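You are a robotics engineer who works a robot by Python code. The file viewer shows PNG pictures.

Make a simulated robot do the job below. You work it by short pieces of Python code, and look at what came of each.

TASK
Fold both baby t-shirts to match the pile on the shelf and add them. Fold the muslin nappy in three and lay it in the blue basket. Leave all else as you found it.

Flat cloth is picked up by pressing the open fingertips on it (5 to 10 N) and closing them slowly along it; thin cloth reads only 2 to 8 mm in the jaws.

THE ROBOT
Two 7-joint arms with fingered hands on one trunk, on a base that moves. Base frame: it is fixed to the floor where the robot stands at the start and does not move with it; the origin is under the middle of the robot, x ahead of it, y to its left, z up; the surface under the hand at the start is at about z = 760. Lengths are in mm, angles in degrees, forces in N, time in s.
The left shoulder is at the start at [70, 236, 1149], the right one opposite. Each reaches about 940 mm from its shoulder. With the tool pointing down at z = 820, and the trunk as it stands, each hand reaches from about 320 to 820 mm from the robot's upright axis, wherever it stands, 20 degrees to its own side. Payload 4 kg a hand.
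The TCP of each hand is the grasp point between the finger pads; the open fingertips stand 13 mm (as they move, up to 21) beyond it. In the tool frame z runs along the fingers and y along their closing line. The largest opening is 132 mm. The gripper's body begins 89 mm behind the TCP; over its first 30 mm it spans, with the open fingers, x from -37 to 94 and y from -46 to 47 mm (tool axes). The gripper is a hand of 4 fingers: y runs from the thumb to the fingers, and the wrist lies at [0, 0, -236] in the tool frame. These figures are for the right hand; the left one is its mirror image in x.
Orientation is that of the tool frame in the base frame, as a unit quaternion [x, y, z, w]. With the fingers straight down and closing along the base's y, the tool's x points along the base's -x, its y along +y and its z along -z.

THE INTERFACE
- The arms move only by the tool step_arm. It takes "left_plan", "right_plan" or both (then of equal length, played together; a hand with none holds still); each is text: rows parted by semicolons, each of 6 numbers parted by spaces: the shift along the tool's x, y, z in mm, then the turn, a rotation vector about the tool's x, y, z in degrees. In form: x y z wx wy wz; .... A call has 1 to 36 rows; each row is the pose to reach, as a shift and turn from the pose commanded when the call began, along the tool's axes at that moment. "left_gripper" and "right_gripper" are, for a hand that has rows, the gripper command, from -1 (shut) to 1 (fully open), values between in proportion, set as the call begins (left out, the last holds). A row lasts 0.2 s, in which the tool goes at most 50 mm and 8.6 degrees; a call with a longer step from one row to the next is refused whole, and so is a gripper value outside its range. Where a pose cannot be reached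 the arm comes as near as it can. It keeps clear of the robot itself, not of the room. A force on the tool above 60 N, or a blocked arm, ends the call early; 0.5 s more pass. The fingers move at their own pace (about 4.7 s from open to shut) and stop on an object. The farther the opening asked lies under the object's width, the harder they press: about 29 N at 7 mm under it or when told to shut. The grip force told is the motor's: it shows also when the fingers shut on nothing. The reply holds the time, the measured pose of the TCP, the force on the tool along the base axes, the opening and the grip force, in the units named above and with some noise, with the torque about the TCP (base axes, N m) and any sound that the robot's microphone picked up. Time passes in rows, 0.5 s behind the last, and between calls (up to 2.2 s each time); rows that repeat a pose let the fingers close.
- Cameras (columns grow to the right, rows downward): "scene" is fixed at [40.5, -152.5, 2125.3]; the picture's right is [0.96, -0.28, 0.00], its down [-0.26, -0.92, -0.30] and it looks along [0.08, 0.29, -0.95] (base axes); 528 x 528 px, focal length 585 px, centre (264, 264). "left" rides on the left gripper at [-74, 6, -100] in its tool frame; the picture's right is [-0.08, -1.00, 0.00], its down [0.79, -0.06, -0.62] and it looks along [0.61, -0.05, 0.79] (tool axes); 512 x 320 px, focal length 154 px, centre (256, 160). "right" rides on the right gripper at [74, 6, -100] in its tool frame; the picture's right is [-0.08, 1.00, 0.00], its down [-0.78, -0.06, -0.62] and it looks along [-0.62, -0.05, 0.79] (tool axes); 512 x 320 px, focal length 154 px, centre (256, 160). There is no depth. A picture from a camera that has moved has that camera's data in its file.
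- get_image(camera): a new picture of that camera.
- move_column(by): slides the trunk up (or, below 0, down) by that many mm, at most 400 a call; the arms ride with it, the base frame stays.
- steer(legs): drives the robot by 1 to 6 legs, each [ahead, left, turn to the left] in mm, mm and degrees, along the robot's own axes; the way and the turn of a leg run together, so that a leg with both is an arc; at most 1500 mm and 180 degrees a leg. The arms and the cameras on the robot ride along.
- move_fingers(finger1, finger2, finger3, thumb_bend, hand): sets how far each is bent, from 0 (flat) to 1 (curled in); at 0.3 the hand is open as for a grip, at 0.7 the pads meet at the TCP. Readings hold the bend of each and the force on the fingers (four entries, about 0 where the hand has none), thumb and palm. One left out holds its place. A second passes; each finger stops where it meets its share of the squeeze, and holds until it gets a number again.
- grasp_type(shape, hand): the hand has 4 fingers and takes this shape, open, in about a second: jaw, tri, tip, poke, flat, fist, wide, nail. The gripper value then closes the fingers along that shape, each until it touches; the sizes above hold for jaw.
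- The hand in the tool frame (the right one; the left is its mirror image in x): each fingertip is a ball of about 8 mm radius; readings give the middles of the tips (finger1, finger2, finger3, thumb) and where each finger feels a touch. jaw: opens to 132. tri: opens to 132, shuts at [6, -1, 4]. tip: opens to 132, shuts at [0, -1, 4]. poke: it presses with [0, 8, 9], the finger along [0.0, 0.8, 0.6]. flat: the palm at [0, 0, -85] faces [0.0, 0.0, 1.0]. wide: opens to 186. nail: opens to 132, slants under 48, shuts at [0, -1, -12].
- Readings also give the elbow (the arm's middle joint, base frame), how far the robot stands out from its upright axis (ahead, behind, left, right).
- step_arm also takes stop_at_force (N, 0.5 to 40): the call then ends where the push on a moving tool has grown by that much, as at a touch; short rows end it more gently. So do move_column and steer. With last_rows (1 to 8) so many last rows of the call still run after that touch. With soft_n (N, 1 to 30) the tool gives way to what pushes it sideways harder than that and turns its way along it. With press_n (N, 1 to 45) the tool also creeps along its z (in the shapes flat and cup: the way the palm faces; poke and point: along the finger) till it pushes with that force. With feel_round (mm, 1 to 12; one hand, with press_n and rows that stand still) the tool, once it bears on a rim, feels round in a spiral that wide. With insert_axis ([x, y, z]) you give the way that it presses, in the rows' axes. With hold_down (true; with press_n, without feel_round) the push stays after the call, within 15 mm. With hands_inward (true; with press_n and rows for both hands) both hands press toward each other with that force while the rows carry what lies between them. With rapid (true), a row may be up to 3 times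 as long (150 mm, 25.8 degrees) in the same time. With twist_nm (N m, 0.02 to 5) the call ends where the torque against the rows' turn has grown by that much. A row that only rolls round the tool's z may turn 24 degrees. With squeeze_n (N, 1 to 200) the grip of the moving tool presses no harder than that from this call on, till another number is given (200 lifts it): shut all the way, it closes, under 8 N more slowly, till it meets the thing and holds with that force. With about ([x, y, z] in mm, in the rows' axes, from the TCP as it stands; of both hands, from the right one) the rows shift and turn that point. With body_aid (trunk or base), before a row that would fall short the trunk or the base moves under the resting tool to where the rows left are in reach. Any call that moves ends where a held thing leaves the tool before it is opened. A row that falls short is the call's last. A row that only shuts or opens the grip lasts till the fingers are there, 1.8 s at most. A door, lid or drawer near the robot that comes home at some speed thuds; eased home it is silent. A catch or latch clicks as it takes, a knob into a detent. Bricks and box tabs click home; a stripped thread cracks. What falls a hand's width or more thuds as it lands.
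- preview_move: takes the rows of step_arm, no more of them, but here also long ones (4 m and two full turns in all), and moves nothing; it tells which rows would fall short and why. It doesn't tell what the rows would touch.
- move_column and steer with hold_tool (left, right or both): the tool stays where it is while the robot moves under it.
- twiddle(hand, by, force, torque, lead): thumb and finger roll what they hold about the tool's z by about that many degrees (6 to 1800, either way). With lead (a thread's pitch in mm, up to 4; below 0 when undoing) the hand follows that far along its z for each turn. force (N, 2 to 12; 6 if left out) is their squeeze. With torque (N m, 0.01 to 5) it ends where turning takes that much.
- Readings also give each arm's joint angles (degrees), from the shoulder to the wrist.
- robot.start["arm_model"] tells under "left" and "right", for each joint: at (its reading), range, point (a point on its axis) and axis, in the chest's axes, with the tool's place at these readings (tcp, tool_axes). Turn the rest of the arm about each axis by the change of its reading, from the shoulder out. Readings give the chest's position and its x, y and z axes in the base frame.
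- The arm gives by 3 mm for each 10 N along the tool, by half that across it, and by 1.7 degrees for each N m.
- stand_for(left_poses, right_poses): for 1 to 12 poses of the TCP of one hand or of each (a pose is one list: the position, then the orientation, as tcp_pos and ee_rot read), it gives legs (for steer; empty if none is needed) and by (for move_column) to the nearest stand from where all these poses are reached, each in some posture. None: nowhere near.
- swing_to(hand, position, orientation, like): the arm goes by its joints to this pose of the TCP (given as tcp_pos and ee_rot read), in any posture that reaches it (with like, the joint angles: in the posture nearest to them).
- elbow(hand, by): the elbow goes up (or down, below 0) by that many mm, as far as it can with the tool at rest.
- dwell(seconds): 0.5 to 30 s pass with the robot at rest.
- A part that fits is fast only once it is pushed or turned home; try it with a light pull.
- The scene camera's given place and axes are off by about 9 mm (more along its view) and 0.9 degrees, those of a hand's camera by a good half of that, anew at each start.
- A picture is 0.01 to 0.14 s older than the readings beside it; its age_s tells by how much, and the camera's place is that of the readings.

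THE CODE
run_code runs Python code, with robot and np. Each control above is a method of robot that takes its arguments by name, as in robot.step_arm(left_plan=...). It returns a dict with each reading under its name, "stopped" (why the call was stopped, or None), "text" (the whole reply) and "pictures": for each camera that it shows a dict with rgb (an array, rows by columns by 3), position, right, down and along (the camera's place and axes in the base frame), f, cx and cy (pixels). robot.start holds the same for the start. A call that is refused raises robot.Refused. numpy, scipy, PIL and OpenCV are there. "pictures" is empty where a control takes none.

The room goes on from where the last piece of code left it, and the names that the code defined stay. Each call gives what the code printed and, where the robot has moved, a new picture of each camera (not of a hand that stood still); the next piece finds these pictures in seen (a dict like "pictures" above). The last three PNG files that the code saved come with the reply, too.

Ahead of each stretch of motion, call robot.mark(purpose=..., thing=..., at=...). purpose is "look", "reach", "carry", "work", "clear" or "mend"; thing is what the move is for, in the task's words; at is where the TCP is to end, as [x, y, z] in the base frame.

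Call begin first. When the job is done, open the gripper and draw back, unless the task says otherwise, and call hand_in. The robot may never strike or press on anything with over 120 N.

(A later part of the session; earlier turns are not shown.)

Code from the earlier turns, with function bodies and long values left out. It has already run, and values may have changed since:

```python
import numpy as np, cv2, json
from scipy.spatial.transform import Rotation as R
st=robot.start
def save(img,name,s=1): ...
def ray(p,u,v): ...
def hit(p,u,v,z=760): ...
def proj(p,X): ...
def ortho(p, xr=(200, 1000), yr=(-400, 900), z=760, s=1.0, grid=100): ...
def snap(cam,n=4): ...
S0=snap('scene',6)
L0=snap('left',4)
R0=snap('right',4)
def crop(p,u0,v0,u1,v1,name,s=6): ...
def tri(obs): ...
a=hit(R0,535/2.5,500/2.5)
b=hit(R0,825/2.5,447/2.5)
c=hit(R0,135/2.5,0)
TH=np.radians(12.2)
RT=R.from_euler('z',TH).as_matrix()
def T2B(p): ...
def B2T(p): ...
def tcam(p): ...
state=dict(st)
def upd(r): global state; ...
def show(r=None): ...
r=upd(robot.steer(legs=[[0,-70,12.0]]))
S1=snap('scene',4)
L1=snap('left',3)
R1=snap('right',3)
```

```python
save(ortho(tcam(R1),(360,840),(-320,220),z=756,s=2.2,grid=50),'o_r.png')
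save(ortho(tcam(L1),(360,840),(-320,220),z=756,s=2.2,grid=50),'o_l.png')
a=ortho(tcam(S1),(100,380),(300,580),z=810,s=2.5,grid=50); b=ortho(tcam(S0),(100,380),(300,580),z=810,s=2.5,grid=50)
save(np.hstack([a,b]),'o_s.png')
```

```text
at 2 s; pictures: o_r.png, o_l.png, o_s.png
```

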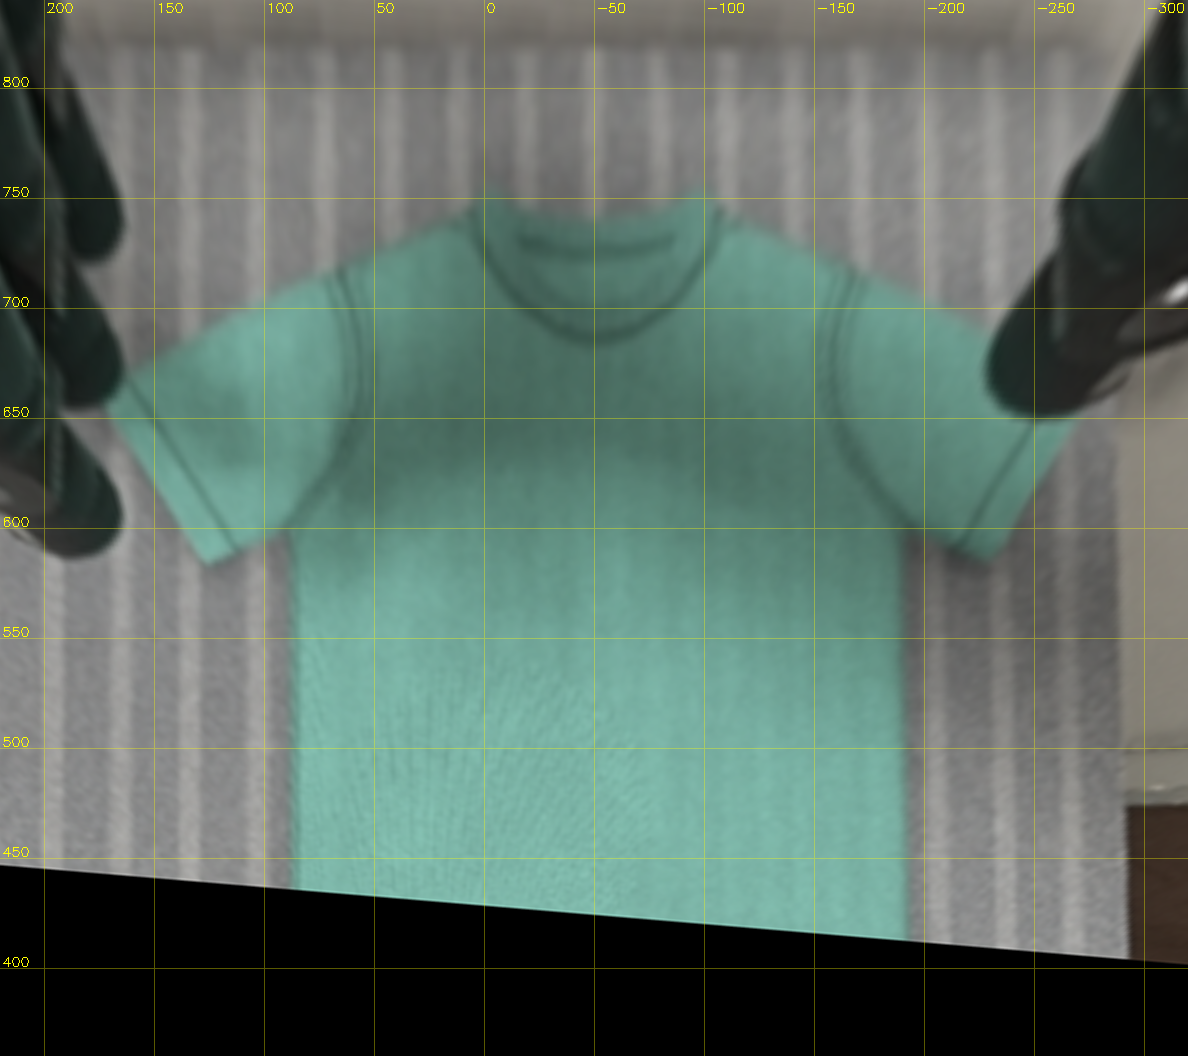

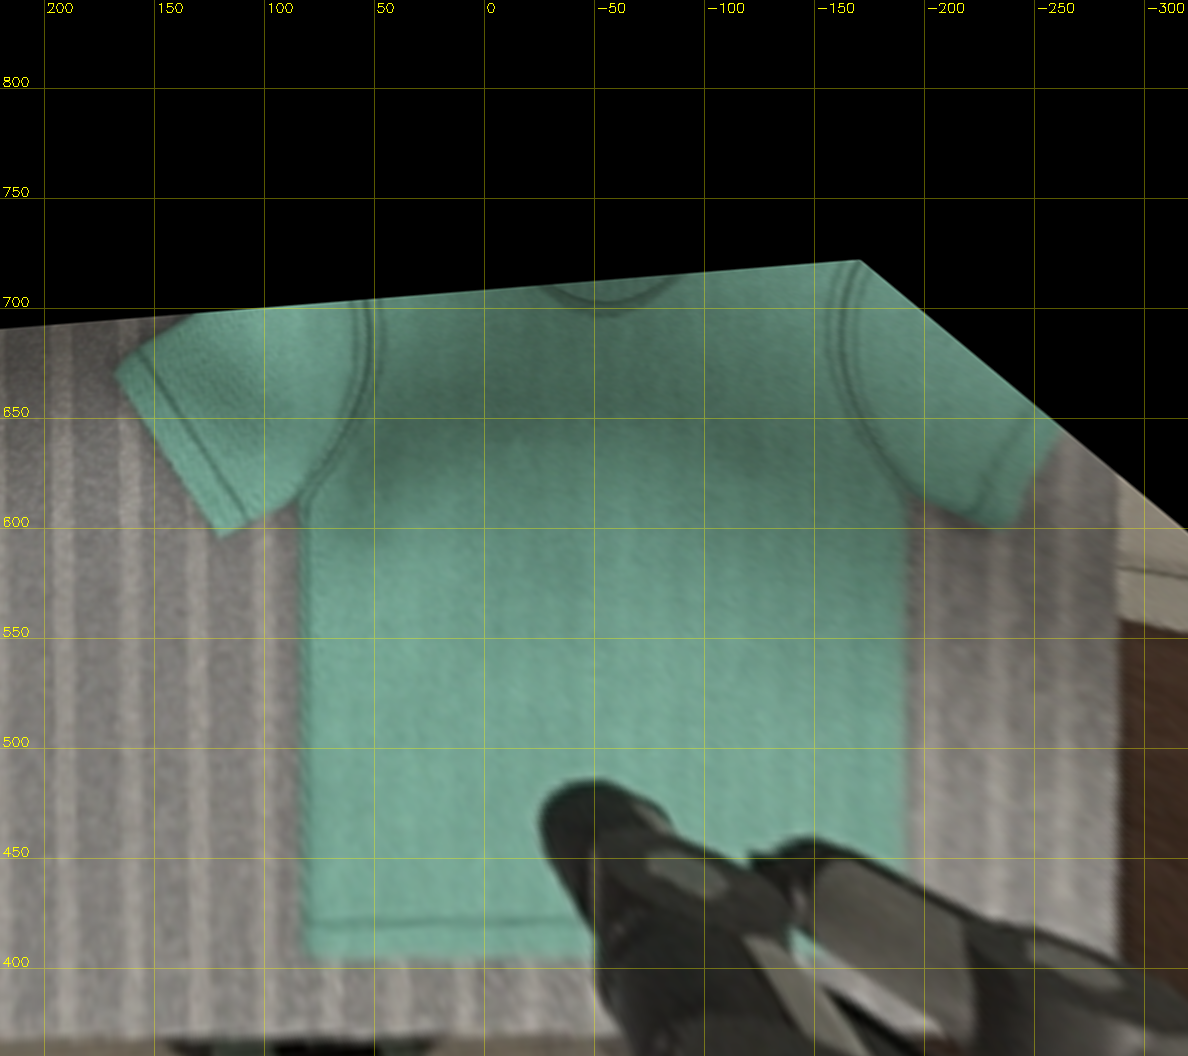

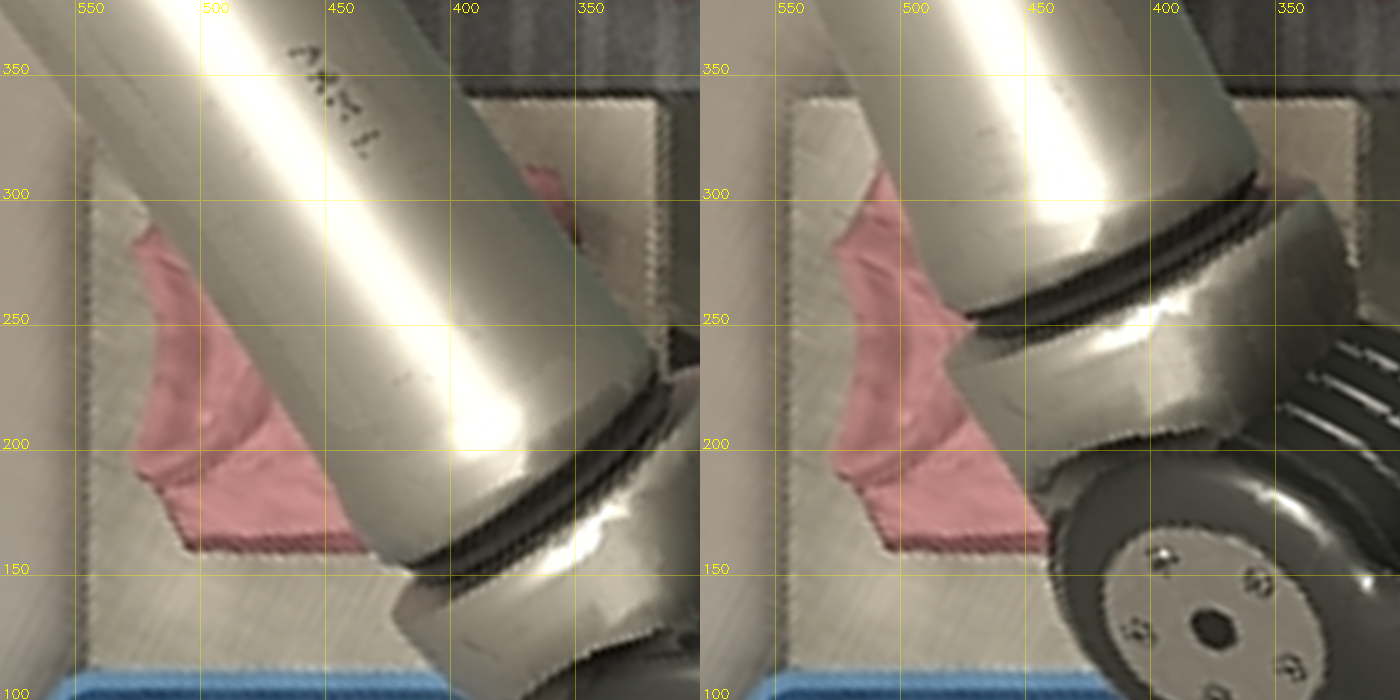

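```python
import time
from scipy.interpolate import PchipInterpolator, CubicSpline
from scipy.spatial.transform import Slerp
RTr=R.from_matrix(RT); R0q=R.from_quat([0,1,0,0])
def ori(yaw=0,lean=(0,0)):
    # lean: (du,dv) degrees by which the wrist leans toward +u,+v (table frame)
    rv=np.radians([-lean[1],lean[0],0.])
    return R.from_rotvec(rv)*R.from_euler('z',yaw,degrees=True)*R0q
def cur(h):
    return B2T(state[h+'_tcp_pos']), RTr.inv()*R.from_quat(state[h+'_ee_rot'])
def yawlean(Rr):
    z=-Rr.apply([0,0,1]); ang=np.arccos(np.clip(z[2],-1,1)); d=z[:2]/(np.linalg.norm(z[:2])+1e-12)
    lean=np.degrees(ang)*d
    Y=ori(0,lean).inv()*Rr
    Z=(R.from_rotvec(np.radians([-lean[1],lean[0],0.])).inv()*Rr*R0q.inv())
    return np.degrees(Z.as_rotvec()[2]),lean
def W(u,v,z,yaw=0,lu=0,lv=0): return np.array([u,v,z,yaw,lu,lv],float)
YAW={'left':0.,'right':0.}
def curW(h):
    p,Rr=cur(h); y,l=yawlean(Rr)
    y=y+360*np.round((YAW[h]-y)/360)
    return np.r_[p,y,l]
def gv(mm): return float(np.clip(mm/66.-1,-1,1))
def rows_for(h,Ws,start=None):
    p0,Rc=cur(h) if start is None else (start[:3],ori(start[3],start[4:]))
    out=[]
    for w in Ws:
        d=Rc.inv().apply(w[:3]-p0); rv=np.degrees((Rc.inv()*ori(w[3],w[4:])).as_rotvec())
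        out.append(' '.join('%.2f'%x for x in np.r_[d,rv]))
    return '; '.join(out)
def plan(paths,step=30,rstep=6.5,ease=0.25,n=None,starts={}):
    # paths: {hand:[W,...]} equal counts; smooth path through them from the present pose
    K={h:np.array([starts.get(h,curW(h))]+list(p)) for h,p in paths.items()}
    m=len(next(iter(K.values())))
    seg=np.zeros(m-1)
    for h,k in K.items():
        for i in range(m-1):
            a=np.degrees((ori(k[i,3],k[i,4:]).inv()*ori(k[i+1,3],k[i+1,4:])).magnitude())
            a=max(a,abs(k[i+1,3]-k[i,3]))
            seg[i]=max(seg[i],np.linalg.norm(k[i+1,:3]-k[i,:3])/step,a/rstep,1e-3)
    s=np.r_[0,np.cumsum(seg)]
    if n is None: n=max(2,int(np.ceil(s[-1]/(1-ease)))) 
    t=np.linspace(0,1,401); vel=np.clip(np.minimum(t,1-t)/max(ease,1e-6),0,1)+0.12
    c=np.r_[0,np.cumsum((vel[1:]+vel[:-1])/2)]; c/=c[-1]
    ss=np.interp(np.arange(1,n+1)/n,t,c)*s[-1]
    return {h:PchipInterpolator(s,k,axis=0)(ss) for h,k in K.items()}
def run(pl,grip={},starts={},hold=0,quiet=False,**kw):
    n=len(next(iter(pl.values()))); r=None
    pl={h:np.vstack([p]+[p[-1:]]*hold) for h,p in pl.items()}; n+=hold
    k=int(np.ceil(n/36)); cuts=np.linspace(0,n,k+1).round().astype(int)
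    for c in range(k):
        a={}
        for h,p in pl.items():
            a[h+'_plan']=rows_for(h,p[cuts[c]:cuts[c+1]],starts.get(h) if c==0 else p[cuts[c]-1])
            if h in grip and c==0: a[h+'_gripper']=gv(grip[h])
        r=upd(robot.step_arm(**a,**kw))
        for h,p in pl.items(): YAW[h]=p[cuts[c+1]-1][3]
        if r['stopped']: break
    if not quiet: show(r)
    return r
def prev(pl):
    a={}
    for h,p in pl.items():
        idx=np.unique(np.linspace(0,len(p)-1,min(len(p),36)).round().astype(int))
        a[h+'_plan']=rows_for(h,p[idx])
    print(robot.preview_move(**a)['text'])
def go(left=None,right=None,grip={},step=35,rstep=6.5,ease=0.25,n=None,starts={},**kw):
    paths={h:p for h,p in (('left',left),('right',right)) if p is not None}
    return run(plan(paths,step,rstep,ease,n,starts),grip,starts,**kw)
def mark(purpose,thing,at): robot.mark(purpose=purpose,thing=thing,at=[round(float(x),1) for x in T2B(np.asarray(at)[:3])])
def show(r=None):
    r=r or state
    print('t',r['clock'],'stopped',r['stopped'],'base',r.get('robot x, y, heading'))
    for h in ('left','right'):
        print(' ',h,curW(h),'F',B2T(r[h+'_force']),'w',r[h+'_grip_width'],'gf',r[h+'_grip_force'],'elb',B2T(r[h+'_elbow']).round(),'j',np.round(r[h+'_joint angles']))
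    ex=[l for l in r['text'].split('\n') if not any(l.startswith(k) for k in ('left_','right_','clock','trunk','robot x','stands','chest'))]
    if ex: print(ex)
show()
prev(plan({'left':[W(705,22,810),W(705,22,775),W(705,-50,900),W(705,80,780,0,0,20)],'right':[W(418,22,810),W(418,22,775),W(418,-50,900),W(418,80,780,0,0,20)]}))
```

```text
t 1.7 stopped None base [8.9, -70.6, 11.9]
  left [579.  165.8 952.2   0.2  -0.3   0.1] F [-0.1 -0.2  0. ] w 131.8 gf 0.0 elb [ 329.  322. 1313.] j [ 125.   31. -126.   90.  -73.   29. -126.]
  right [546.2 -11.7 958.6  -0.4   0.6  -0.2] F [ 0.1  0.4 -0.2] w 131.8 gf 0.1 elb [ 362. -245. 1317.] j [ 122.   -6. -117.   74.  -69.   39.   79.]
left hand would fall short: row 10, 11, 12, 13, 14, 15, 16, 17, 18, 19, 20 (row 10: the arm would meet the other arm; short by 9.0 mm and 0.0 degrees; another posture of the arm reaches the last pose; with body_aid the robot looks for a place from which the rows are in reach)
right hand would fall short: row 15, 16, 20, 21, 22, 23, 24, 25, 26, 27 (row 15: the arm would meet the other arm; short by 24.0 mm and 0.0 degrees; no clear posture reaches the last pose from here; it does with the base 71.0 mm ahead and 71.0 to the left; it does with the tool turned by [15.0, 3.0, 0.0] degrees about the base axes; with body_aid the robot looks for a place from which the rows are in reach)
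left fingertips at the last pose, as now bent (base frame): [[679.0, 297.0, 751.0], [657.0, 292.0, 751.0], [634.0, 288.0, 751.0], [686.0, 155.0, 803.0]]
right fingertips at the last pose, as now bent (base frame): [[354.0, 227.0, 751.0], [376.0, 232.0, 751.0], [399.0, 237.0, 751.0], [406.0, 95.0, 803.0]]
at 2 s; pictures: scene
```

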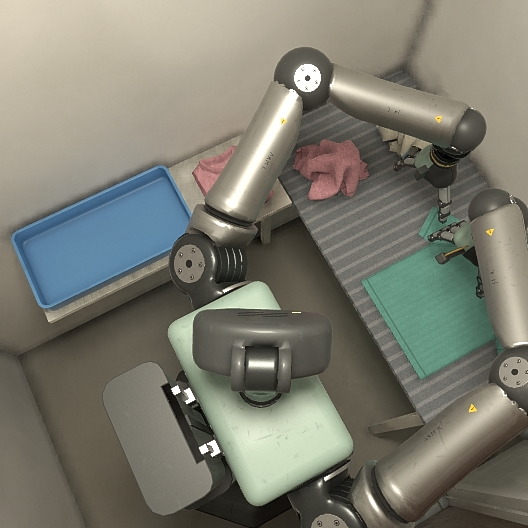

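```python
def baseT():
    x,y,h=state['robot x, y, heading']; p=B2T([x,y,0]); return np.array([p[0],p[1],h-np.degrees(TH)])
def xfW(w,bfrom,bto):
    # pose w seen from stand bfrom -> the same relative pose at stand bto
    d=np.radians(bto[2]-bfrom[2]); M=np.array([[np.cos(d),-np.sin(d)],[np.sin(d),np.cos(d)]])
    o=np.array(w,float); o[:2]=M@(w[:2]-np.array(bfrom[:2]))+np.array(bto[:2]); o[3]+=np.degrees(d); o[4:]=M@w[4:]; return o
def prev_at(b,paths,dz=0):
    bt=baseT(); pp={h:[xfW(w,b,bt)-np.array([0,0,dz,0,0,0]) for w in p] for h,p in paths.items()}
    pl=plan(pp); a={}
    for h,p in pl.items():
        idx=np.unique(np.linspace(0,len(p)-1,min(len(p),36)).round().astype(int)); a[h+'_plan']=rows_for(h,p[idx])
    t=robot.preview_move(**a)['text']
    print(b,[l for l in t.split('\n') if 'fingertips' not in l])
def seq(u): return [W(u,22,810),W(u,22,775),W(u,-50,900),W(u,80,780,0,0,20),W(u,80,820),W(u,-55,810),W(u,-55,775),W(u,80,910),W(u,-60,780,0,0,-20)]
for b in [(60,30,0),(40,60,-20),(60,100,-25),(30,30,-25),(60,120,-15)]:
    prev_at(b,{'left':seq(705),'right':seq(418)})
print([B2T(hit(S0,u/2.5,v/2.5,z)) for z in (200,300) for u,v in [(410,1165),(570,1260),(815,1050)]])
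```

```text
(60, 30, 0) ['left hand would fall short: row 23, 24, 33, 34, 35, 36 (row 23: joint 2, 3 at its end (1 is at the shoulder); short by 5.0 mm and 0.0 degrees; no clear posture reaches the last pose from here; it does with the base 141.0 mm ahead and -141.0 to the left; it does with the tool turned by [6.0, -28.0, -10.0] degrees about the base axes; with body_aid the robot looks for a place from which the rows are in reach)']
(40, 60, -20) ['left hand would fall short: row 34, 35, 36 (row 34: joint 3, 5 at its end (1 is at the shoulder); short by 5.0 mm and 0.0 degrees; the last pose is in reach with the trunk moved by 50.0 mm; with body_aid the robot looks for a place from which the rows are in reach)', "right hand would fall short: row 16, 17, 18, 19 (row 16: the arm would meet the robot's body; short by 14.0 mm and 2.0 degrees; another posture of the arm reaches the last pose; with body_aid the robot looks for a place from which the rows are in reach)"]
(60, 100, -25) ['left hand would fall short: row 35, 36 (row 35: joint 3, 5 at its end (1 is at the shoulder); short by 5.0 mm and 0.0 degrees; the last pose is in reach with the trunk moved by 50.0 mm; with body_aid the robot looks for a place from which the rows are in reach)', "right hand would fall short: row 17, 18 (row 17: the arm would meet the robot's body; short by 35.0 mm and 4.0 degrees; another posture of the arm reaches the last pose; with body_aid the robot looks for a place from which the rows are in reach)"]
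(30, 30, -25) ["right hand would fall short: row 16, 17, 18, 19 (row 16: the arm would meet the robot's body; short by 12.0 mm and 1.0 degrees; another posture of the arm reaches the last pose; with body_aid the robot looks for a place from which the rows are in reach)"]
(60, 120, -15) ['left hand would fall short: row 33, 34, 35, 36 (row 33: joint 3 at its end (1 is at the shoulder); short by 19.0 mm and 2.0 degrees; no clear posture reaches the last pose from here; it does with the base 200.0 mm ahead and 0.0 to the left; it does with the tool turned by [-5.0, -14.0, -4.0] degrees about the base axes; with body_aid the robot looks for a place from which the rows are in reach)']
[array([-288.5,  -51.2,  200. ]), array([-163.1, -242.8,  200. ]), array([ 224.8, -169.3,  200. ]), array([-273.1,  -56.7,  300. ]), array([-154.2, -238.4,  300. ]), array([ 213.6, -168.7,  300. ])]
at 2 s; pictures: scene
```

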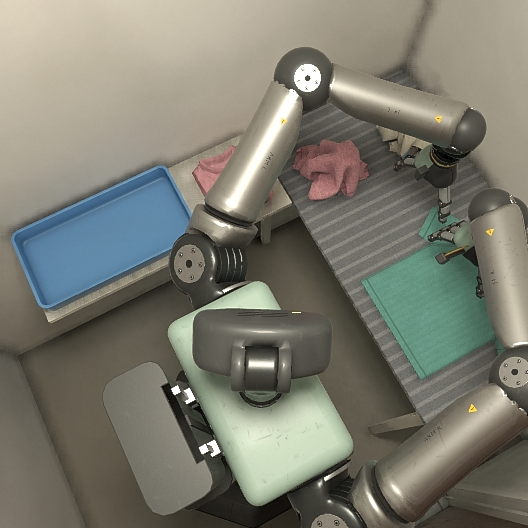

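```python
def seq(u): return [W(u,22,810),W(u,22,775),W(u,-50,900),W(u,80,780,0,0,15),W(u,80,820),W(u,-55,810),W(u,-55,775),W(u,80,910),W(u,-60,780,0,0,-15)]
for b in [(20,30,-15),(10,20,-20),(20,0,-15),(30,0,-10),(40,0,-5),(0,40,-25)]:
  for dz in (0,50):
    print(dz,end=' '); prev_at(b,{'left':seq(705),'right':seq(418)},dz)
```

```text
0 (20, 30, -15) ['left hand would fall short: row 34, 35, 36 (row 34: joint 3 at its end (1 is at the shoulder); short by 12.0 mm and 1.0 degrees; the last pose is in reach with the trunk moved by 100.0 mm; with body_aid the robot looks for a place from which the rows are in reach)', 'right hand would fall short: row 18 (row 18: joint 2, 5 at its end (1 is at the shoulder); short by 17.0 mm and 1.0 degrees; another posture of the arm reaches the last pose; with body_aid the robot looks for a place from which the rows are in reach)']
50 (20, 30, -15) ['left hand would fall short: row 34, 35, 36 (row 34: joint 3 at its end (1 is at the shoulder); short by 19.0 mm and 1.0 degrees; the last pose is in reach with the trunk moved by 50.0 mm; with body_aid the robot looks for a place from which the rows are in reach)', 'right hand would fall short: row 18 (row 18: joint 2, 5 at its end (1 is at the shoulder); short by 25.0 mm and 2.0 degrees; another posture of the arm reaches the last pose; with body_aid the robot looks for a place from which the rows are in reach)']
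0 (10, 20, -20) ['left hand would fall short: row 36 (row 36: joint 3 at its end (1 is at the shoulder); short by 18.0 mm and 1.0 degrees; another posture of the arm reaches the last pose; with body_aid the robot looks for a place from which the rows are in reach)', "right hand would fall short: row 17, 18, 19 (row 17: the arm would meet the robot's body; short by 68.0 mm and 6.0 degrees; another posture of the arm reaches the last pose; with body_aid the robot looks for a place from which the rows are in reach)"]
50 (10, 20, -20) ['left hand would fall short: row 35, 36 (row 35: joint 3 at its end (1 is at the shoulder); short by 7.0 mm and 0.0 degrees; another posture of the arm reaches the last pose; with body_aid the robot looks for a place from which the rows are in reach)', 'right hand would fall short: row 17, 18, 19, 20 (row 17: joint 2, 5 at its end (1 is at the shoulder); short by 10.0 mm and 1.0 degrees; another posture of the arm reaches the last pose; with body_aid the robot looks for a place from which the rows are in reach)']
0 (20, 0, -15) ['left hand would fall short: row 36 (row 36: joint 3 at its end (1 is at the shoulder); short by 21.0 mm and 1.0 degrees; the last pose is in reach with the trunk moved by 50.0 mm; with body_aid the robot looks for a place from which the rows are in reach)', 'right hand would fall short: row 17, 18 (row 17: joint 2, 5 at its end (1 is at the shoulder); short by 18.0 mm and 2.0 degrees; another posture of the arm reaches the last pose; with body_aid the robot looks for a place from which the rows are in reach)']
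50 (20, 0, -15) ['left hand would fall short: row 35, 36 (row 35: joint 3 at its end (1 is at the shoulder); short by 11.0 mm and 1.0 degrees; another posture of the arm reaches the last pose; with body_aid the robot looks for a place from which the rows are in reach)', 'right hand would fall short: row 18, 19 (row 18: joint 2, 5 at its end (1 is at the shoulder); short by 47.0 mm and 4.0 degrees; another posture of the arm reaches the last pose; with body_aid the robot looks for a place from which the rows are in reach)']
0 (30, 0, -10) ['left hand would fall short: row 34, 35, 36 (row 34: joint 3 at its end (1 is at the shoulder); short by 8.0 mm and 1.0 degrees; no clear posture reaches the last pose from here; it does with the base 100.0 mm ahead and 0.0 to the left and the trunk moved by 150.0; it does with the tool turned by [-28.0, -11.0, 0.0] degrees about the base axes; with body_aid the robot looks for a place from which the rows are in reach)', 'right hand would fall short: row 18 (row 18: joint 2, 5 at its end (1 is at the shoulder); short by 11.0 mm and 0.0 degrees; another posture of the arm reaches the last pose; with body_aid the robot looks for a place from which the rows are in reach)']
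50 (30, 0, -10) ['left hand would fall short: row 34, 35, 36 (row 34: joint 3 at its end (1 is at the shoulder); short by 16.0 mm and 1.0 degrees; no clear posture reaches the last pose from here; it does with the base 0.0 mm ahead and -200.0 to the left; it does with the tool turned by [-28.0, -11.0, 0.0] degrees about the base axes; with body_aid the robot looks for a place from which the rows are in reach)', 'right hand would fall short: row 18 (row 18: joint 2, 5 at its end (1 is at the shoulder); short by 21.0 mm and 2.0 degrees; another posture of the arm reaches the last pose; with body_aid the robot looks for a place from which the rows are in reach)']
0 (40, 0, -5) ['left hand would fall short: row 34, 35, 36 (row 34: joint 3 at its end (1 is at the shoulder); short by 29.0 mm and 2.0 degrees; no clear posture reaches the last pose from here; it does with the base 100.0 mm ahead and 0.0 to the left and the trunk moved by 150.0; it does with the tool turned by [4.0, -14.0, -4.0] degrees about the base axes; with body_aid the robot looks for a place from which the rows are in reach)']
50 (40, 0, -5) ['left hand would fall short: row 34, 35, 36 (row 34: joint 3 at its end (1 is at the shoulder); short by 36.0 mm and 2.0 degrees; no clear posture reaches the last pose from here; it does with the base 0.0 mm ahead and -200.0 to the left; with body_aid the robot looks for a place from which the rows are in reach)']
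0 (0, 40, -25) ['left hand would fall short: row 36 (row 36: joint 3 at its end (1 is at the shoulder); short by 14.0 mm and 1.0 degrees; another posture of the arm reaches the last pose; with body_aid the robot looks for a place from which the rows are in reach)', "right hand would fall short: row 17, 18, 19 (row 17: the arm would meet the robot's body; short by 73.0 mm and 6.0 degrees; another posture of the arm reaches the last pose; with body_aid the robot looks for a place from which the rows are in reach)"]
50 (0, 40, -25) ['left hand would fall short: row 35, 36 (row 35: joint 3 at its end (1 is at the shoulder); short by 3.0 mm and 0.0 degrees; another posture of the arm reaches the last pose; with body_aid the robot looks for a place from which the rows are in reach)', 'right hand would fall short: row 17, 18, 19, 20 (row 17: joint 2, 5 at its end (1 is at the shoulder); short by 21.0 mm and 2.0 degrees; another posture of the arm reaches the last pose; with body_aid the robot looks for a place from which the rows are in reach)']
at 2 s; pictures: scene
```

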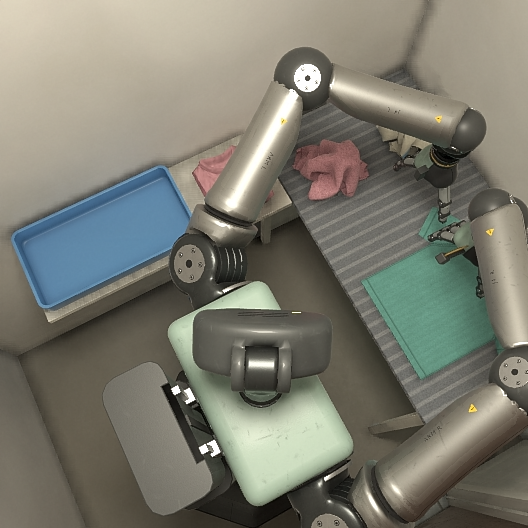

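```python
from scipy.optimize import least_squares
AM=st['arm_model']
def rotm(a,t):
    K=np.array([[0,-a[2],a[1]],[a[2],0,-a[0]],[-a[1],a[0],0]]); return np.eye(3)+np.sin(t)*K+(1-np.cos(t))*K@K
MOD={h:dict(at=np.array(AM[h]['at']),rg=np.array(AM[h]['range']),pt=np.array(AM[h]['point']),ax=np.array([np.array(a)/np.linalg.norm(a) for a in AM[h]['axis']]),tcp=np.array(AM[h]['tcp']),Rt=np.array(AM[h]['tool_axes']).T) for h in ('left','right')}
def fk(h,q):
    m=MOD[h]; Rm=np.eye(3); t=np.zeros(3); pts=[];axs=[]
    for i in range(7):
        pts.append(Rm@m['pt'][i]+t); axs.append(Rm@m['ax'][i])
        Ri=rotm(m['ax'][i],np.radians(q[i]-m['at'][i])); ti=m['pt'][i]-Ri@m['pt'][i]
        t=Rm@ti+t; Rm=Rm@Ri
    return Rm@m['tcp']+t, Rm@m['Rt'], np.array(pts), np.array(axs)
def chestT(b,zc):
    Rb=R.from_euler('z',b[2],degrees=True).as_matrix()@np.array([[1,0,0.0041],[0,1,0.0012],[-0.0041,-0.0012,1]])
    return np.array([b[0],b[1],zc])+Rb@np.array([2.6,1,0]),Rb
def ik(h,w,b,zc,q0,wq=0.02,it=60):
    c,Rb=chestT(b,zc); p=Rb.T@(w[:3]-c); Rd=Rb.T@ori(w[3],w[4:]).as_matrix(); m=MOD[h]; q=np.array(q0,float)
    mid=m['rg'].mean(1); half=(m['rg'][:,1]-m['rg'][:,0])/2
    for k in range(it):
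        x,Rm,pts,axs=fk(h,q)
        e=np.r_[p-x,300*R.from_matrix(Rd@Rm.T).as_rotvec()]
        J=np.vstack([np.cross(axs,x-pts).T,300*axs.T])*np.pi/180
        s=(q-mid)/half; g=-(s**7)*8
        Jp=J.T@np.linalg.inv(J@J.T+0.05*np.eye(6))
        dq=Jp@e+(np.eye(7)-Jp@J)@g*(1 if k<it-10 else 0)
        dq*=min(1,10/(np.abs(dq).max()+1e-9)); q=np.clip(q+dq,m['rg'][:,0],m['rg'][:,1])
    x,Rm,pts,axs=fk(h,q); err=np.linalg.norm(p-x); aerr=np.degrees(R.from_matrix(Rd@Rm.T).magnitude())
    marg=np.minimum(q-m['rg'][:,0],m['rg'][:,1]-q)
    return q,err,aerr,marg,(pts@Rb.T+c)
def segd(a0,a1,b0,b1):
    t=np.linspace(0,1,12)[:,None]; A=a0+t*(a1-a0); B=b0+t*(b1-b0); return np.linalg.norm(A[:,None]-B[None],axis=2).min()
def feas(b,zc,paths,verbose=False,q0=None):
    qs={h:np.array(state[h+'_joint angles']) if q0 is None else q0[h] for h in paths}; worst=999; wd=999; we=0
    for i in range(len(next(iter(paths.values())))):
        P={}
        for h in paths:
            q,e,a,mg,pts=ik(h,paths[h][i],b,zc,qs[h],it=30); qs[h]=q; P[h]=(pts,paths[h][i][:3]); worst=min(worst,mg.min()); we=max(we,e+3*a)
            if verbose: print(i,h,q.round(),'err',round(e,1),round(a,1),'marg',mg.min().round(),'j',mg.argmin()+1,'elb',pts[3].round(),'wr',pts[5].round())
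        if len(P)==2:
            sg=lambda h:[(P[h][0][1],P[h][0][3]),(P[h][0][3],P[h][0][5]),(P[h][0][5],P[h][0][5]*0.4+0.6*P[h][1])]
            d=min(segd(*a,*c) for a in sg('left') for c in sg('right')); wd=min(wd,d)
            if verbose: print('   arm dist',round(d))
    return round(we,1),round(worst),round(wd)
print(fk('left',state['left_joint angles'])[0], fk('left',state['left_joint angles'])[1])
print(feas(baseT(),1148.5,{'left':seq(705),'right':seq(418)},True))
```

```text
[ 577.1  236.4 -191.1] [[-1. -0.  0.]
 [-0.  1. -0.]
 [-0. -0. -1.]]
0 left [  96.   -9. -147.   30.  -59.   52. -128.] err 0.0 0.0 marg 0.0 j 3 elb [ 403.   88. 1161.] wr [ 705.   22. 1046.]
0 right [ 106.   -6. -112.   95.  -65.   14.  101.] err 0.0 0.0 marg 17.0 j 2 elb [ 393. -242. 1232.] wr [ 418.   22. 1046.]
   arm dist 115
1 left [  92.  -10. -147.   26.  -56.   52. -127.] err 12.1 1.8 marg 0.0 j 3 elb [ 402.   82. 1134.] wr [ 704.   17. 1012.]
1 right [ 100.   -7. -113.   93.  -66.    9.   99.] err 0.0 0.0 marg 16.0 j 2 elb [ 399. -240. 1199.] wr [ 418.   22. 1011.]
   arm dist 117
2 left [ 106.  -18. -147.   31.  -48.   68. -113.] err 80.0 11.1 marg 0.0 j 3 elb [ 382.   40. 1216.] wr [ 691.  -82. 1146.]
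2 right [ 119.    7. -110.  109.  -65.   22.  102.] err 0.0 0.0 marg 19.0 j 5 elb [ 371. -320. 1306.] wr [ 418.  -50. 1136.]
   arm dist 96
3 left [  94.   10. -130.   40.  -54.   43. -137.] err 0.0 0.0 marg 17.0 j 3 elb [ 410.  198. 1154.] wr [ 705.  141. 1008.]
3 right [  98.  -23. -115.   62.  -83.   20.   90.] err 68.3 8.0 marg 0.0 j 2 elb [ 369. -147. 1177.] wr [ 473.   87. 1016.]
   arm dist 132
4 left [  98.   -1. -139.   34.  -65.   44. -138.] err 0.0 0.0 marg 8.0 j 3 elb [ 409.  132. 1174.] wr [ 705.   80. 1056.]
4 right [ 105.  -15. -109.   84.  -68.   16.  100.] err 0.0 0.0 marg 8.0 j 2 elb [ 381. -190. 1222.] wr [ 418.   80. 1056.]
   arm dist 115
5 left [  96.  -19. -147.   26.  -44.   63. -110.] err 88.2 12.8 marg 0.0 j 3 elb [ 387.   35. 1157.] wr [ 692.  -87. 1059.]
5 right [ 106.    6. -113.  107.  -65.    9.  100.] err 0.0 0.0 marg 19.0 j 5 elb [ 398. -316. 1235.] wr [ 418.  -55. 1046.]
   arm dist 114
6 left [  92.  -19. -147.   24.  -40.   63. -106.] err 103.0 15.4 marg 0.0 j 3 elb [ 386.   33. 1135.] wr [ 691.  -90. 1028.]
6 right [ 102.    5. -114.  105.  -65.    5.   98.] err 0.0 0.0 marg 19.0 j 5 elb [ 405. -313. 1206.] wr [ 418.  -55. 1011.]
   arm dist 120
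7 left [ 109.   -2. -145.   39.  -65.   54. -136.] err 0.0 0.0 marg 2.0 j 3 elb [ 399.  131. 1235.] wr [ 705.   80. 1146.]
7 right [ 118.  -14. -108.   87.  -67.   29.  102.] err 0.0 0.0 marg 9.0 j 2 elb [ 356. -196. 1298.] wr [ 418.   80. 1146.]
   arm dist 91
8 left [  97.  -23. -147.   23.  -19.   79.  -84.] err 227.6 39.9 marg 0.0 j 2 elb [ 376.   11. 1163.] wr [ 684. -158. 1098.]
8 right [  98.   21. -112.  113.  -55.   -1.   91.] err 0.0 0.0 marg 29.0 j 5 elb [ 394. -405. 1181.] wr [ 418. -121. 1008.]
   arm dist 165
(np.float64(347.3), 0, 91)
at 2 s; pictures: none, as the robot has not moved
```

```python
def ik(h,w,b,zc,q0,it=30):
    c,Rb=chestT(b,zc); p=Rb.T@(w[:3]-c); Rd=Rb.T@ori(w[3],w[4:]).as_matrix(); m=MOD[h]; q=np.array(q0,float)
    lo,hi=m['rg'][:,0],m['rg'][:,1]; SC=12.
    def f(q):
        x,Rm,pts,axs=fk(h,q); f.c=(x,pts,axs)
        return np.r_[x-p,300*R.from_matrix(Rm@Rd.T).as_rotvec(),2*np.exp(-(q-lo)/SC)+2*np.exp(-(hi-q)/SC),0.003*(q-q0)]
    def jac(q):
        x,Rm,pts,axs=fk(h,q)
        return np.vstack([np.vstack([np.cross(axs,x-pts).T,300*axs.T])*np.pi/180,np.diag(-2/SC*np.exp(-(q-lo)/SC)+2/SC*np.exp(-(hi-q)/SC)),0.003*np.eye(7)])
    q=least_squares(f,np.clip(q,lo+.01,hi-.01),jac,bounds=(lo,hi),max_nfev=it,xtol=1e-4,ftol=1e-4).x
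    x,Rm,pts,axs=fk(h,q); err=np.linalg.norm(p-x); aerr=np.degrees(R.from_matrix(Rd@Rm.T).magnitude())
    return q,err,aerr,np.minimum(q-lo,hi-q),(pts@Rb.T+c)
t0=time.time(); res=[]
for bu in (20,60,100):
  for bv in (-40,20,80):
    for ph in (0,-12,-24):
      for dz in (0,80,160):
        res.append(((bu,bv,ph,dz),feas((bu,bv,ph),1148.5+dz,{'left':seq(705),'right':seq(418)})))
print(time.time()-t0)
for r_ in sorted([x for x in res if x[1][0]<3],key=lambda x:-x[1][1])[:20]: print(r_)
```

```text
19.627376079559326
at 2 s; pictures: none, as the robot has not moved
```

```python
for r_ in sorted(res,key=lambda x:x[1][0])[:14]: print(r_)
b=sorted(res,key=lambda x:x[1][0])[0][0]
feas(b[:3],1148.5+b[3],{'left':seq(705),'right':seq(418)},True)
```

```text
((100, -40, 0, 0), (np.float64(7.2), 0, 187))
((100, -40, 0, 80), (np.float64(13.7), 0, 206))
((60, 20, -12, 0), (np.float64(15.4), 0, 179))
((100, 80, -12, 0), (np.float64(15.4), 0, 220))
((100, 20, -12, 160), (np.float64(16.0), 0, 208))
((100, 20, -12, 0), (np.float64(16.6), 0, 206))
((60, 20, -12, 80), (np.float64(18.0), 0, 188))
((100, 20, -12, 80), (np.float64(18.9), 0, 220))
((100, 80, -24, 160), (np.float64(19.3), 0, 221))
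((60, 80, -24, 160), (np.float64(22.6), 0, 209))
((100, 80, -24, 0), (np.float64(22.7), 0, 221))
((100, 80, -24, 80), (np.float64(24.2), 0, 240))
((100, 80, -12, 80), (np.float64(24.5), 0, 227))
((60, 80, -24, 0), (np.float64(24.8), 0, 212))
0 left [ 106.    7. -125.   74.  -62.   24. -112.] err 0.0 0.0 marg 22.0 j 5 elb [ 508.  210. 1225.] wr [ 705.   22. 1046.]
0 right [ 111.   -5. -112.  118.  -60.    8.  121.] err 0.0 0.0 marg 18.0 j 2 elb [ 493. -216. 1260.] wr [ 418.   22. 1046.]
   arm dist 227
1 left [ 101.    6. -124.   71.  -62.   20. -113.] err 0.0 0.0 marg 22.0 j 5 elb [ 513.  208. 1198.] wr [ 705.   22. 1011.]
1 right [ 105.   -6. -114.  116.  -61.    3.  119.] err 0.0 0.0 marg 17.0 j 2 elb [ 502. -212. 1224.] wr [ 418.   22. 1011.]
   arm dist 229
2 left [ 115.   -4. -126.   67.  -64.   37. -108.] err 0.0 0.0 marg 19.0 j 2 elb [ 488.  144. 1279.] wr [ 705.  -50. 1136.]
2 right [ 127.    9. -109.  132.  -56.   19.  122.] err 0.0 0.0 marg 12.0 j 4 elb [ 453. -303. 1348.] wr [ 418.  -50. 1136.]
   arm dist 213
3 left [  98.   27. -117.   81.  -55.   20. -122.] err 0.0 0.0 marg 29.0 j 5 elb [ 489.  327. 1181.] wr [ 705.  141. 1008.]
3 right [  96.  -23. -106.   90.  -84.   11.  112.] err 4.2 1.0 marg 0.0 j 2 elb [ 475. -113. 1173.] wr [ 420.  133. 1010.]
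   arm dist 220
4 left [ 108.   15. -125.   79.  -63.   22. -116.] err 0.0 0.0 marg 21.0 j 5 elb [ 500.  258. 1235.] wr [ 705.   80. 1056.]
4 right [ 109.  -12. -107.  108.  -64.   11.  120.] err 0.0 0.0 marg 11.0 j 2 elb [ 486. -173. 1247.] wr [ 418.   80. 1056.]
   arm dist 216
5 left [ 104.   -5. -124.   63.  -63.   28. -109.] err 0.0 0.0 marg 18.0 j 2 elb [ 506.  140. 1213.] wr [ 705.  -55. 1046.]
5 right [ 113.    6. -116.  130.  -58.    4.  119.] err 0.0 0.0 marg 14.0 j 4 elb [ 494. -284. 1273.] wr [ 418.  -55. 1046.]
   arm dist 225
6 left [  99.   -5. -124.   61.  -63.   24. -111.] err 0.0 0.0 marg 18.0 j 2 elb [ 510.  138. 1185.] wr [ 705.  -55. 1011.]
6 right [ 107.    5. -119.  127.  -58.   -2.  117.] err 0.0 0.0 marg 17.0 j 4 elb [ 505. -278. 1238.] wr [ 418.  -55. 1011.]
   arm dist 226
7 left [ 119.   14. -128.   81.  -64.   32. -115.] err 0.0 0.0 marg 19.0 j 3 elb [ 478.  253. 1298.] wr [ 705.   80. 1146.]
7 right [ 125.  -10. -103.  111.  -59.   25.  124.] err 0.0 0.0 marg 13.0 j 2 elb [ 450. -188. 1335.] wr [ 418.   80. 1146.]
   arm dist 187
8 left [  95.  -23. -133.   37.  -78.   30. -121.] err 2.5 0.5 marg 0.0 j 2 elb [ 479.   38. 1153.] wr [ 702. -118. 1009.]
8 right [  97.   25. -113.  134.  -57.  -13.  104.] err 0.0 0.0 marg 10.0 j 4 elb [ 494. -396. 1177.] wr [ 418. -121. 1008.]
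   arm dist 198
at 2 s; pictures: none, as the robot has not moved
```

```python
mark('reach','green baby t-shirt',[418,22,815])
r=upd(robot.steer(legs=[[96,26,0.3]])); show(r); print(baseT())
pl=plan({'left':[W(703,90,880),W(705,22,815)],'right':[W(470,15,890),W(420,22,815)]},step=35)
prev(pl)
```

```text
t 3.4 stopped None base [95.7, -23.2, 12.2]
  left [674.9 196.2 950.4   0.5  -0.2   0.3] F [-0.3  0.2 -0.1] w 131.8 gf 0.1 elb [ 423.  349. 1312.] j [ 125.   31. -126.   90.  -73.   29. -126.]
  right [642.8  18.6 957.3  -0.    0.7  -0.1] F [0.1 0.4 0.2] w 131.8 gf 0.0 elb [ 458. -216. 1316.] j [ 122.   -6. -117.   74.  -69.   39.   79.]
[ 88.6 -42.9   0. ]
every row is in reach
left fingertips at the last pose, as now bent (base frame): [[689.0, 246.0, 812.0], [667.0, 241.0, 812.0], [644.0, 236.0, 812.0], [698.0, 95.0, 813.0]]
right fingertips at the last pose, as now bent (base frame): [[366.0, 176.0, 811.0], [388.0, 181.0, 811.0], [411.0, 186.0, 811.0], [420.0, 35.0, 812.0]]
at 3 s; pictures: scene, right, left
```

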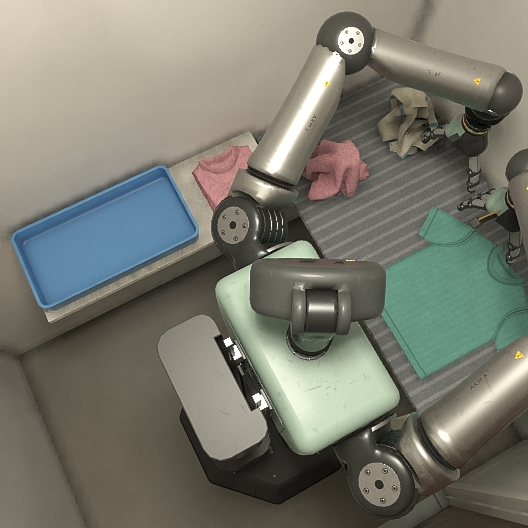

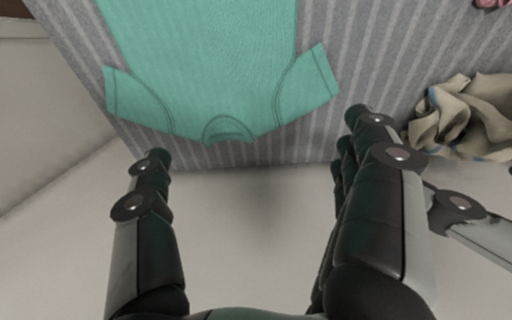

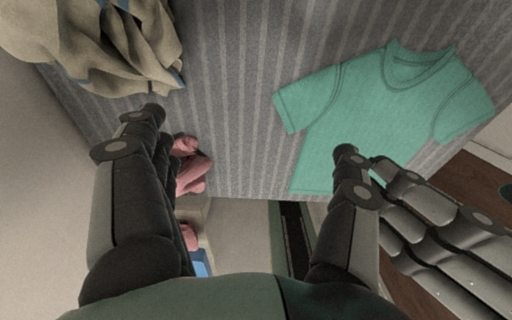

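```python
S2=snap('scene',6); L2=snap('left',4); R2=snap('right',4)
save(ortho(tcam(S2),(100,380),(300,580),z=810,s=4,grid=50),'o_s.png')
save(ortho(tcam(L2),(360,840),(-320,220),z=756,s=2.2,grid=50),'o_l.png')
save(ortho(tcam(S2),(340,840),(-320,560),z=756,s=1.6,grid=50),'o_s2.png')
```

```text
at 3 s; pictures: o_s.png, o_l.png, o_s2.png
```

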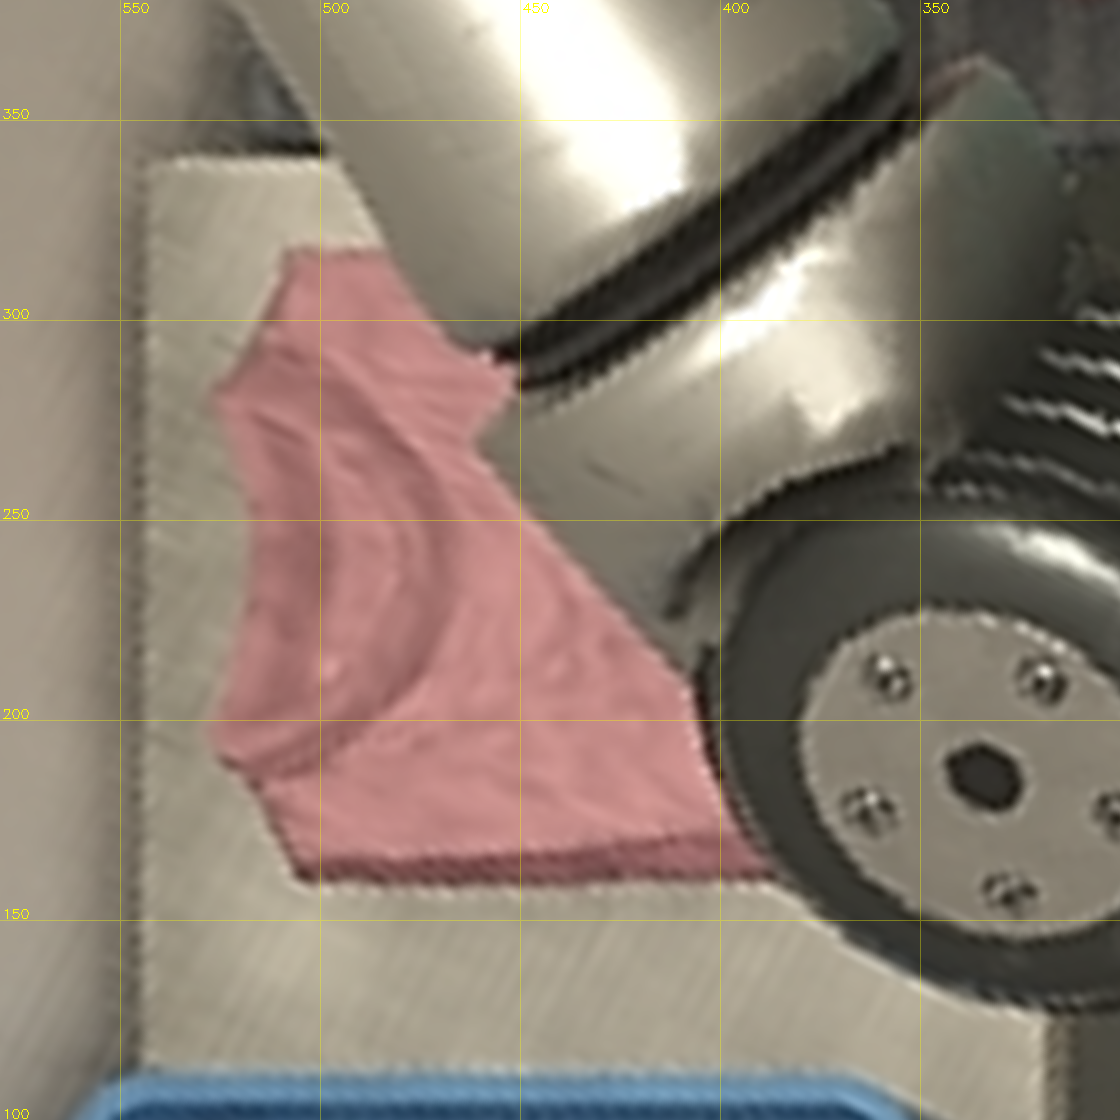

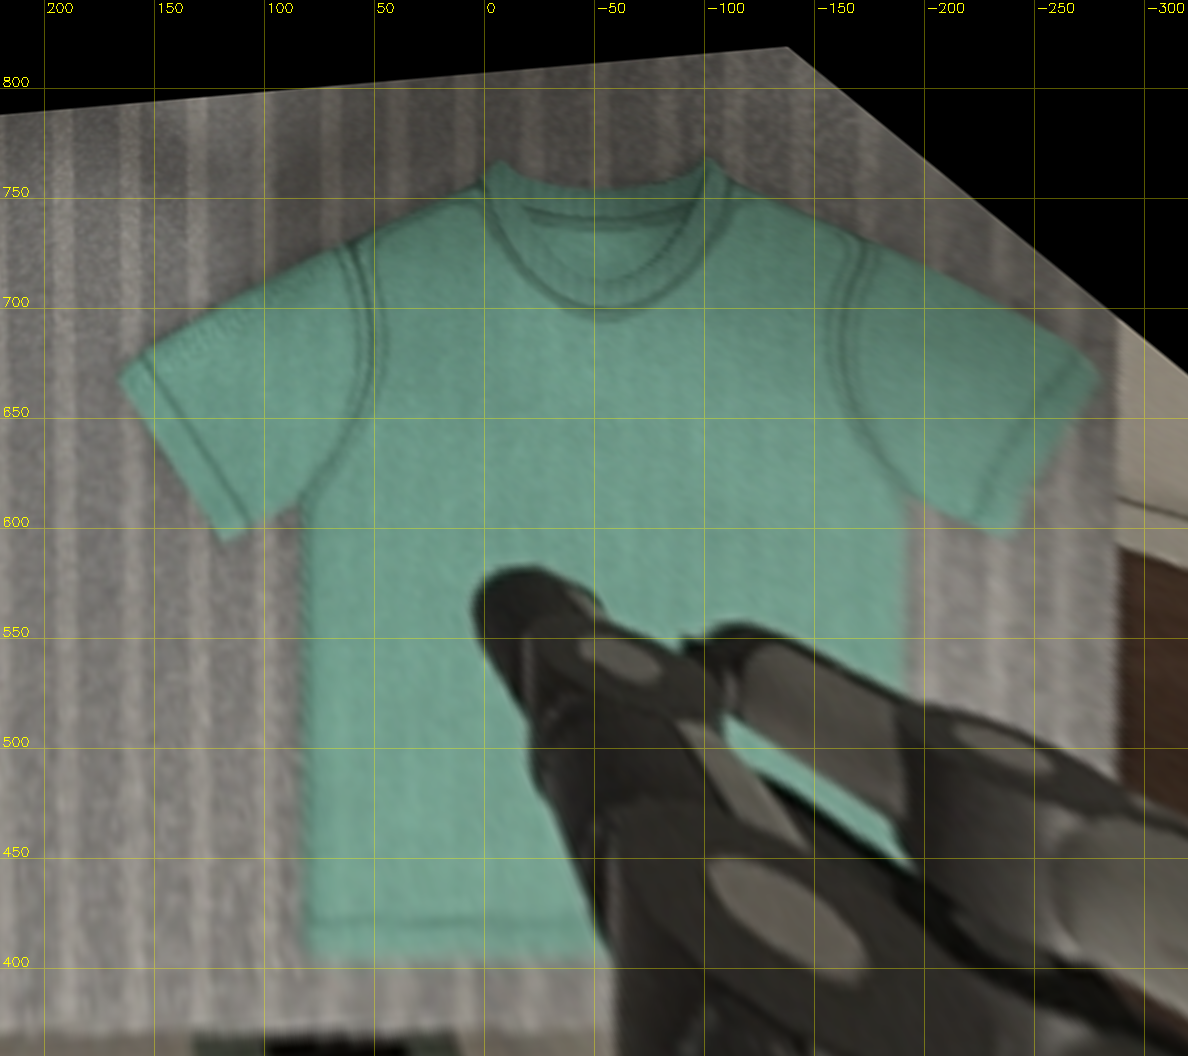

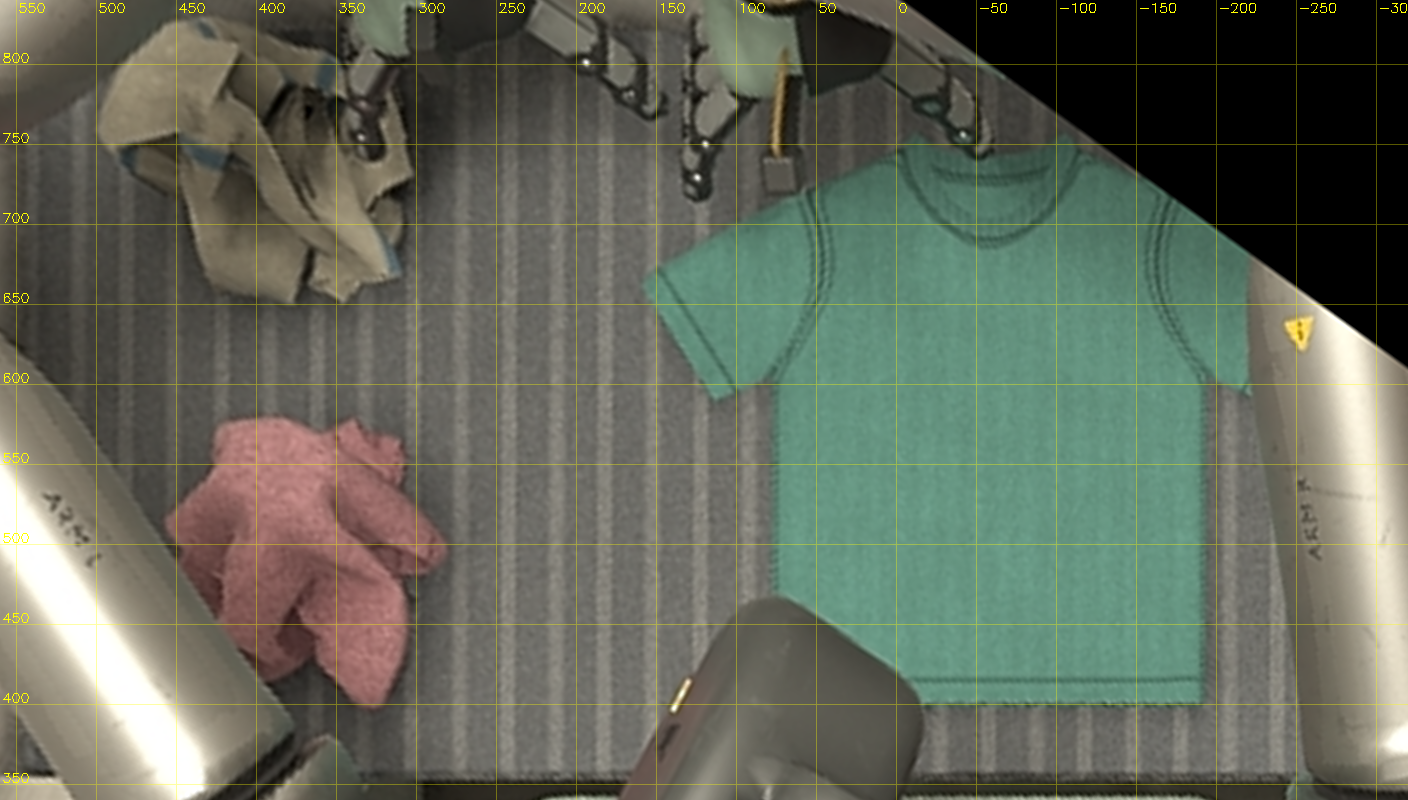

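```python
mark('reach','green baby t-shirt',[705,25,800])
pl=plan({'left':[W(703,90,870),W(706,25,800)],'right':[W(470,20,880),W(422,25,800)]},step=26)
r=run(pl,grip={'left':48,'right':48})
print(r['left_fingertips'],r['right_fingertips'])
def tips(h):
    p,Rr=cur(h); return p+Rr.apply(np.array(state[h+'_fingertips']))
def look(names=('left','right'),s=2.5,n=3):
    out={}
    for c in names:
        out[c]=tcam(snap(c,n)); save(out[c]['rgb'],c+'.png',s)
    return out
V=look(); L3,R3=V['left'],V['right']
```

```text
t 7.5 stopped None base [95.7, -23.2, 12.2]
  left [703.8  24.4 802.3  -0.   -0.2   0.1] F [-0.2 -0.1  0.2] w 48.6 gf 0.0 elb [ 500.  211. 1217.] j [ 104.    8. -123.   73.  -63.   22. -114.]
  right [420.1  23.9 801.2  -0.    0.3  -0. ] F [ 0.2 -0.1  0.2] w 48.2 gf 0.2 elb [ 491. -222. 1238.] j [ 107.   -4. -110.  116.  -63.    6.  119.]
["left joints allow a turn about the tool's z of: [70.0, -290.0]", "right joints allow a turn about the tool's z of: [50.0, -220.0]"]
[[-23.5, 33.0, 5.7], [0.2, 31.6, 5.7], [22.6, 31.3, 5.8], [-0.1, -34.0, 2.9]] [[23.4, 32.0, 4.7], [0.2, 31.5, 5.6], [-23.4, 32.1, 5.3], [-0.3, -34.3, 2.9]]
at 8 s; pictures: scene, right, left, left.png, right.png
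```

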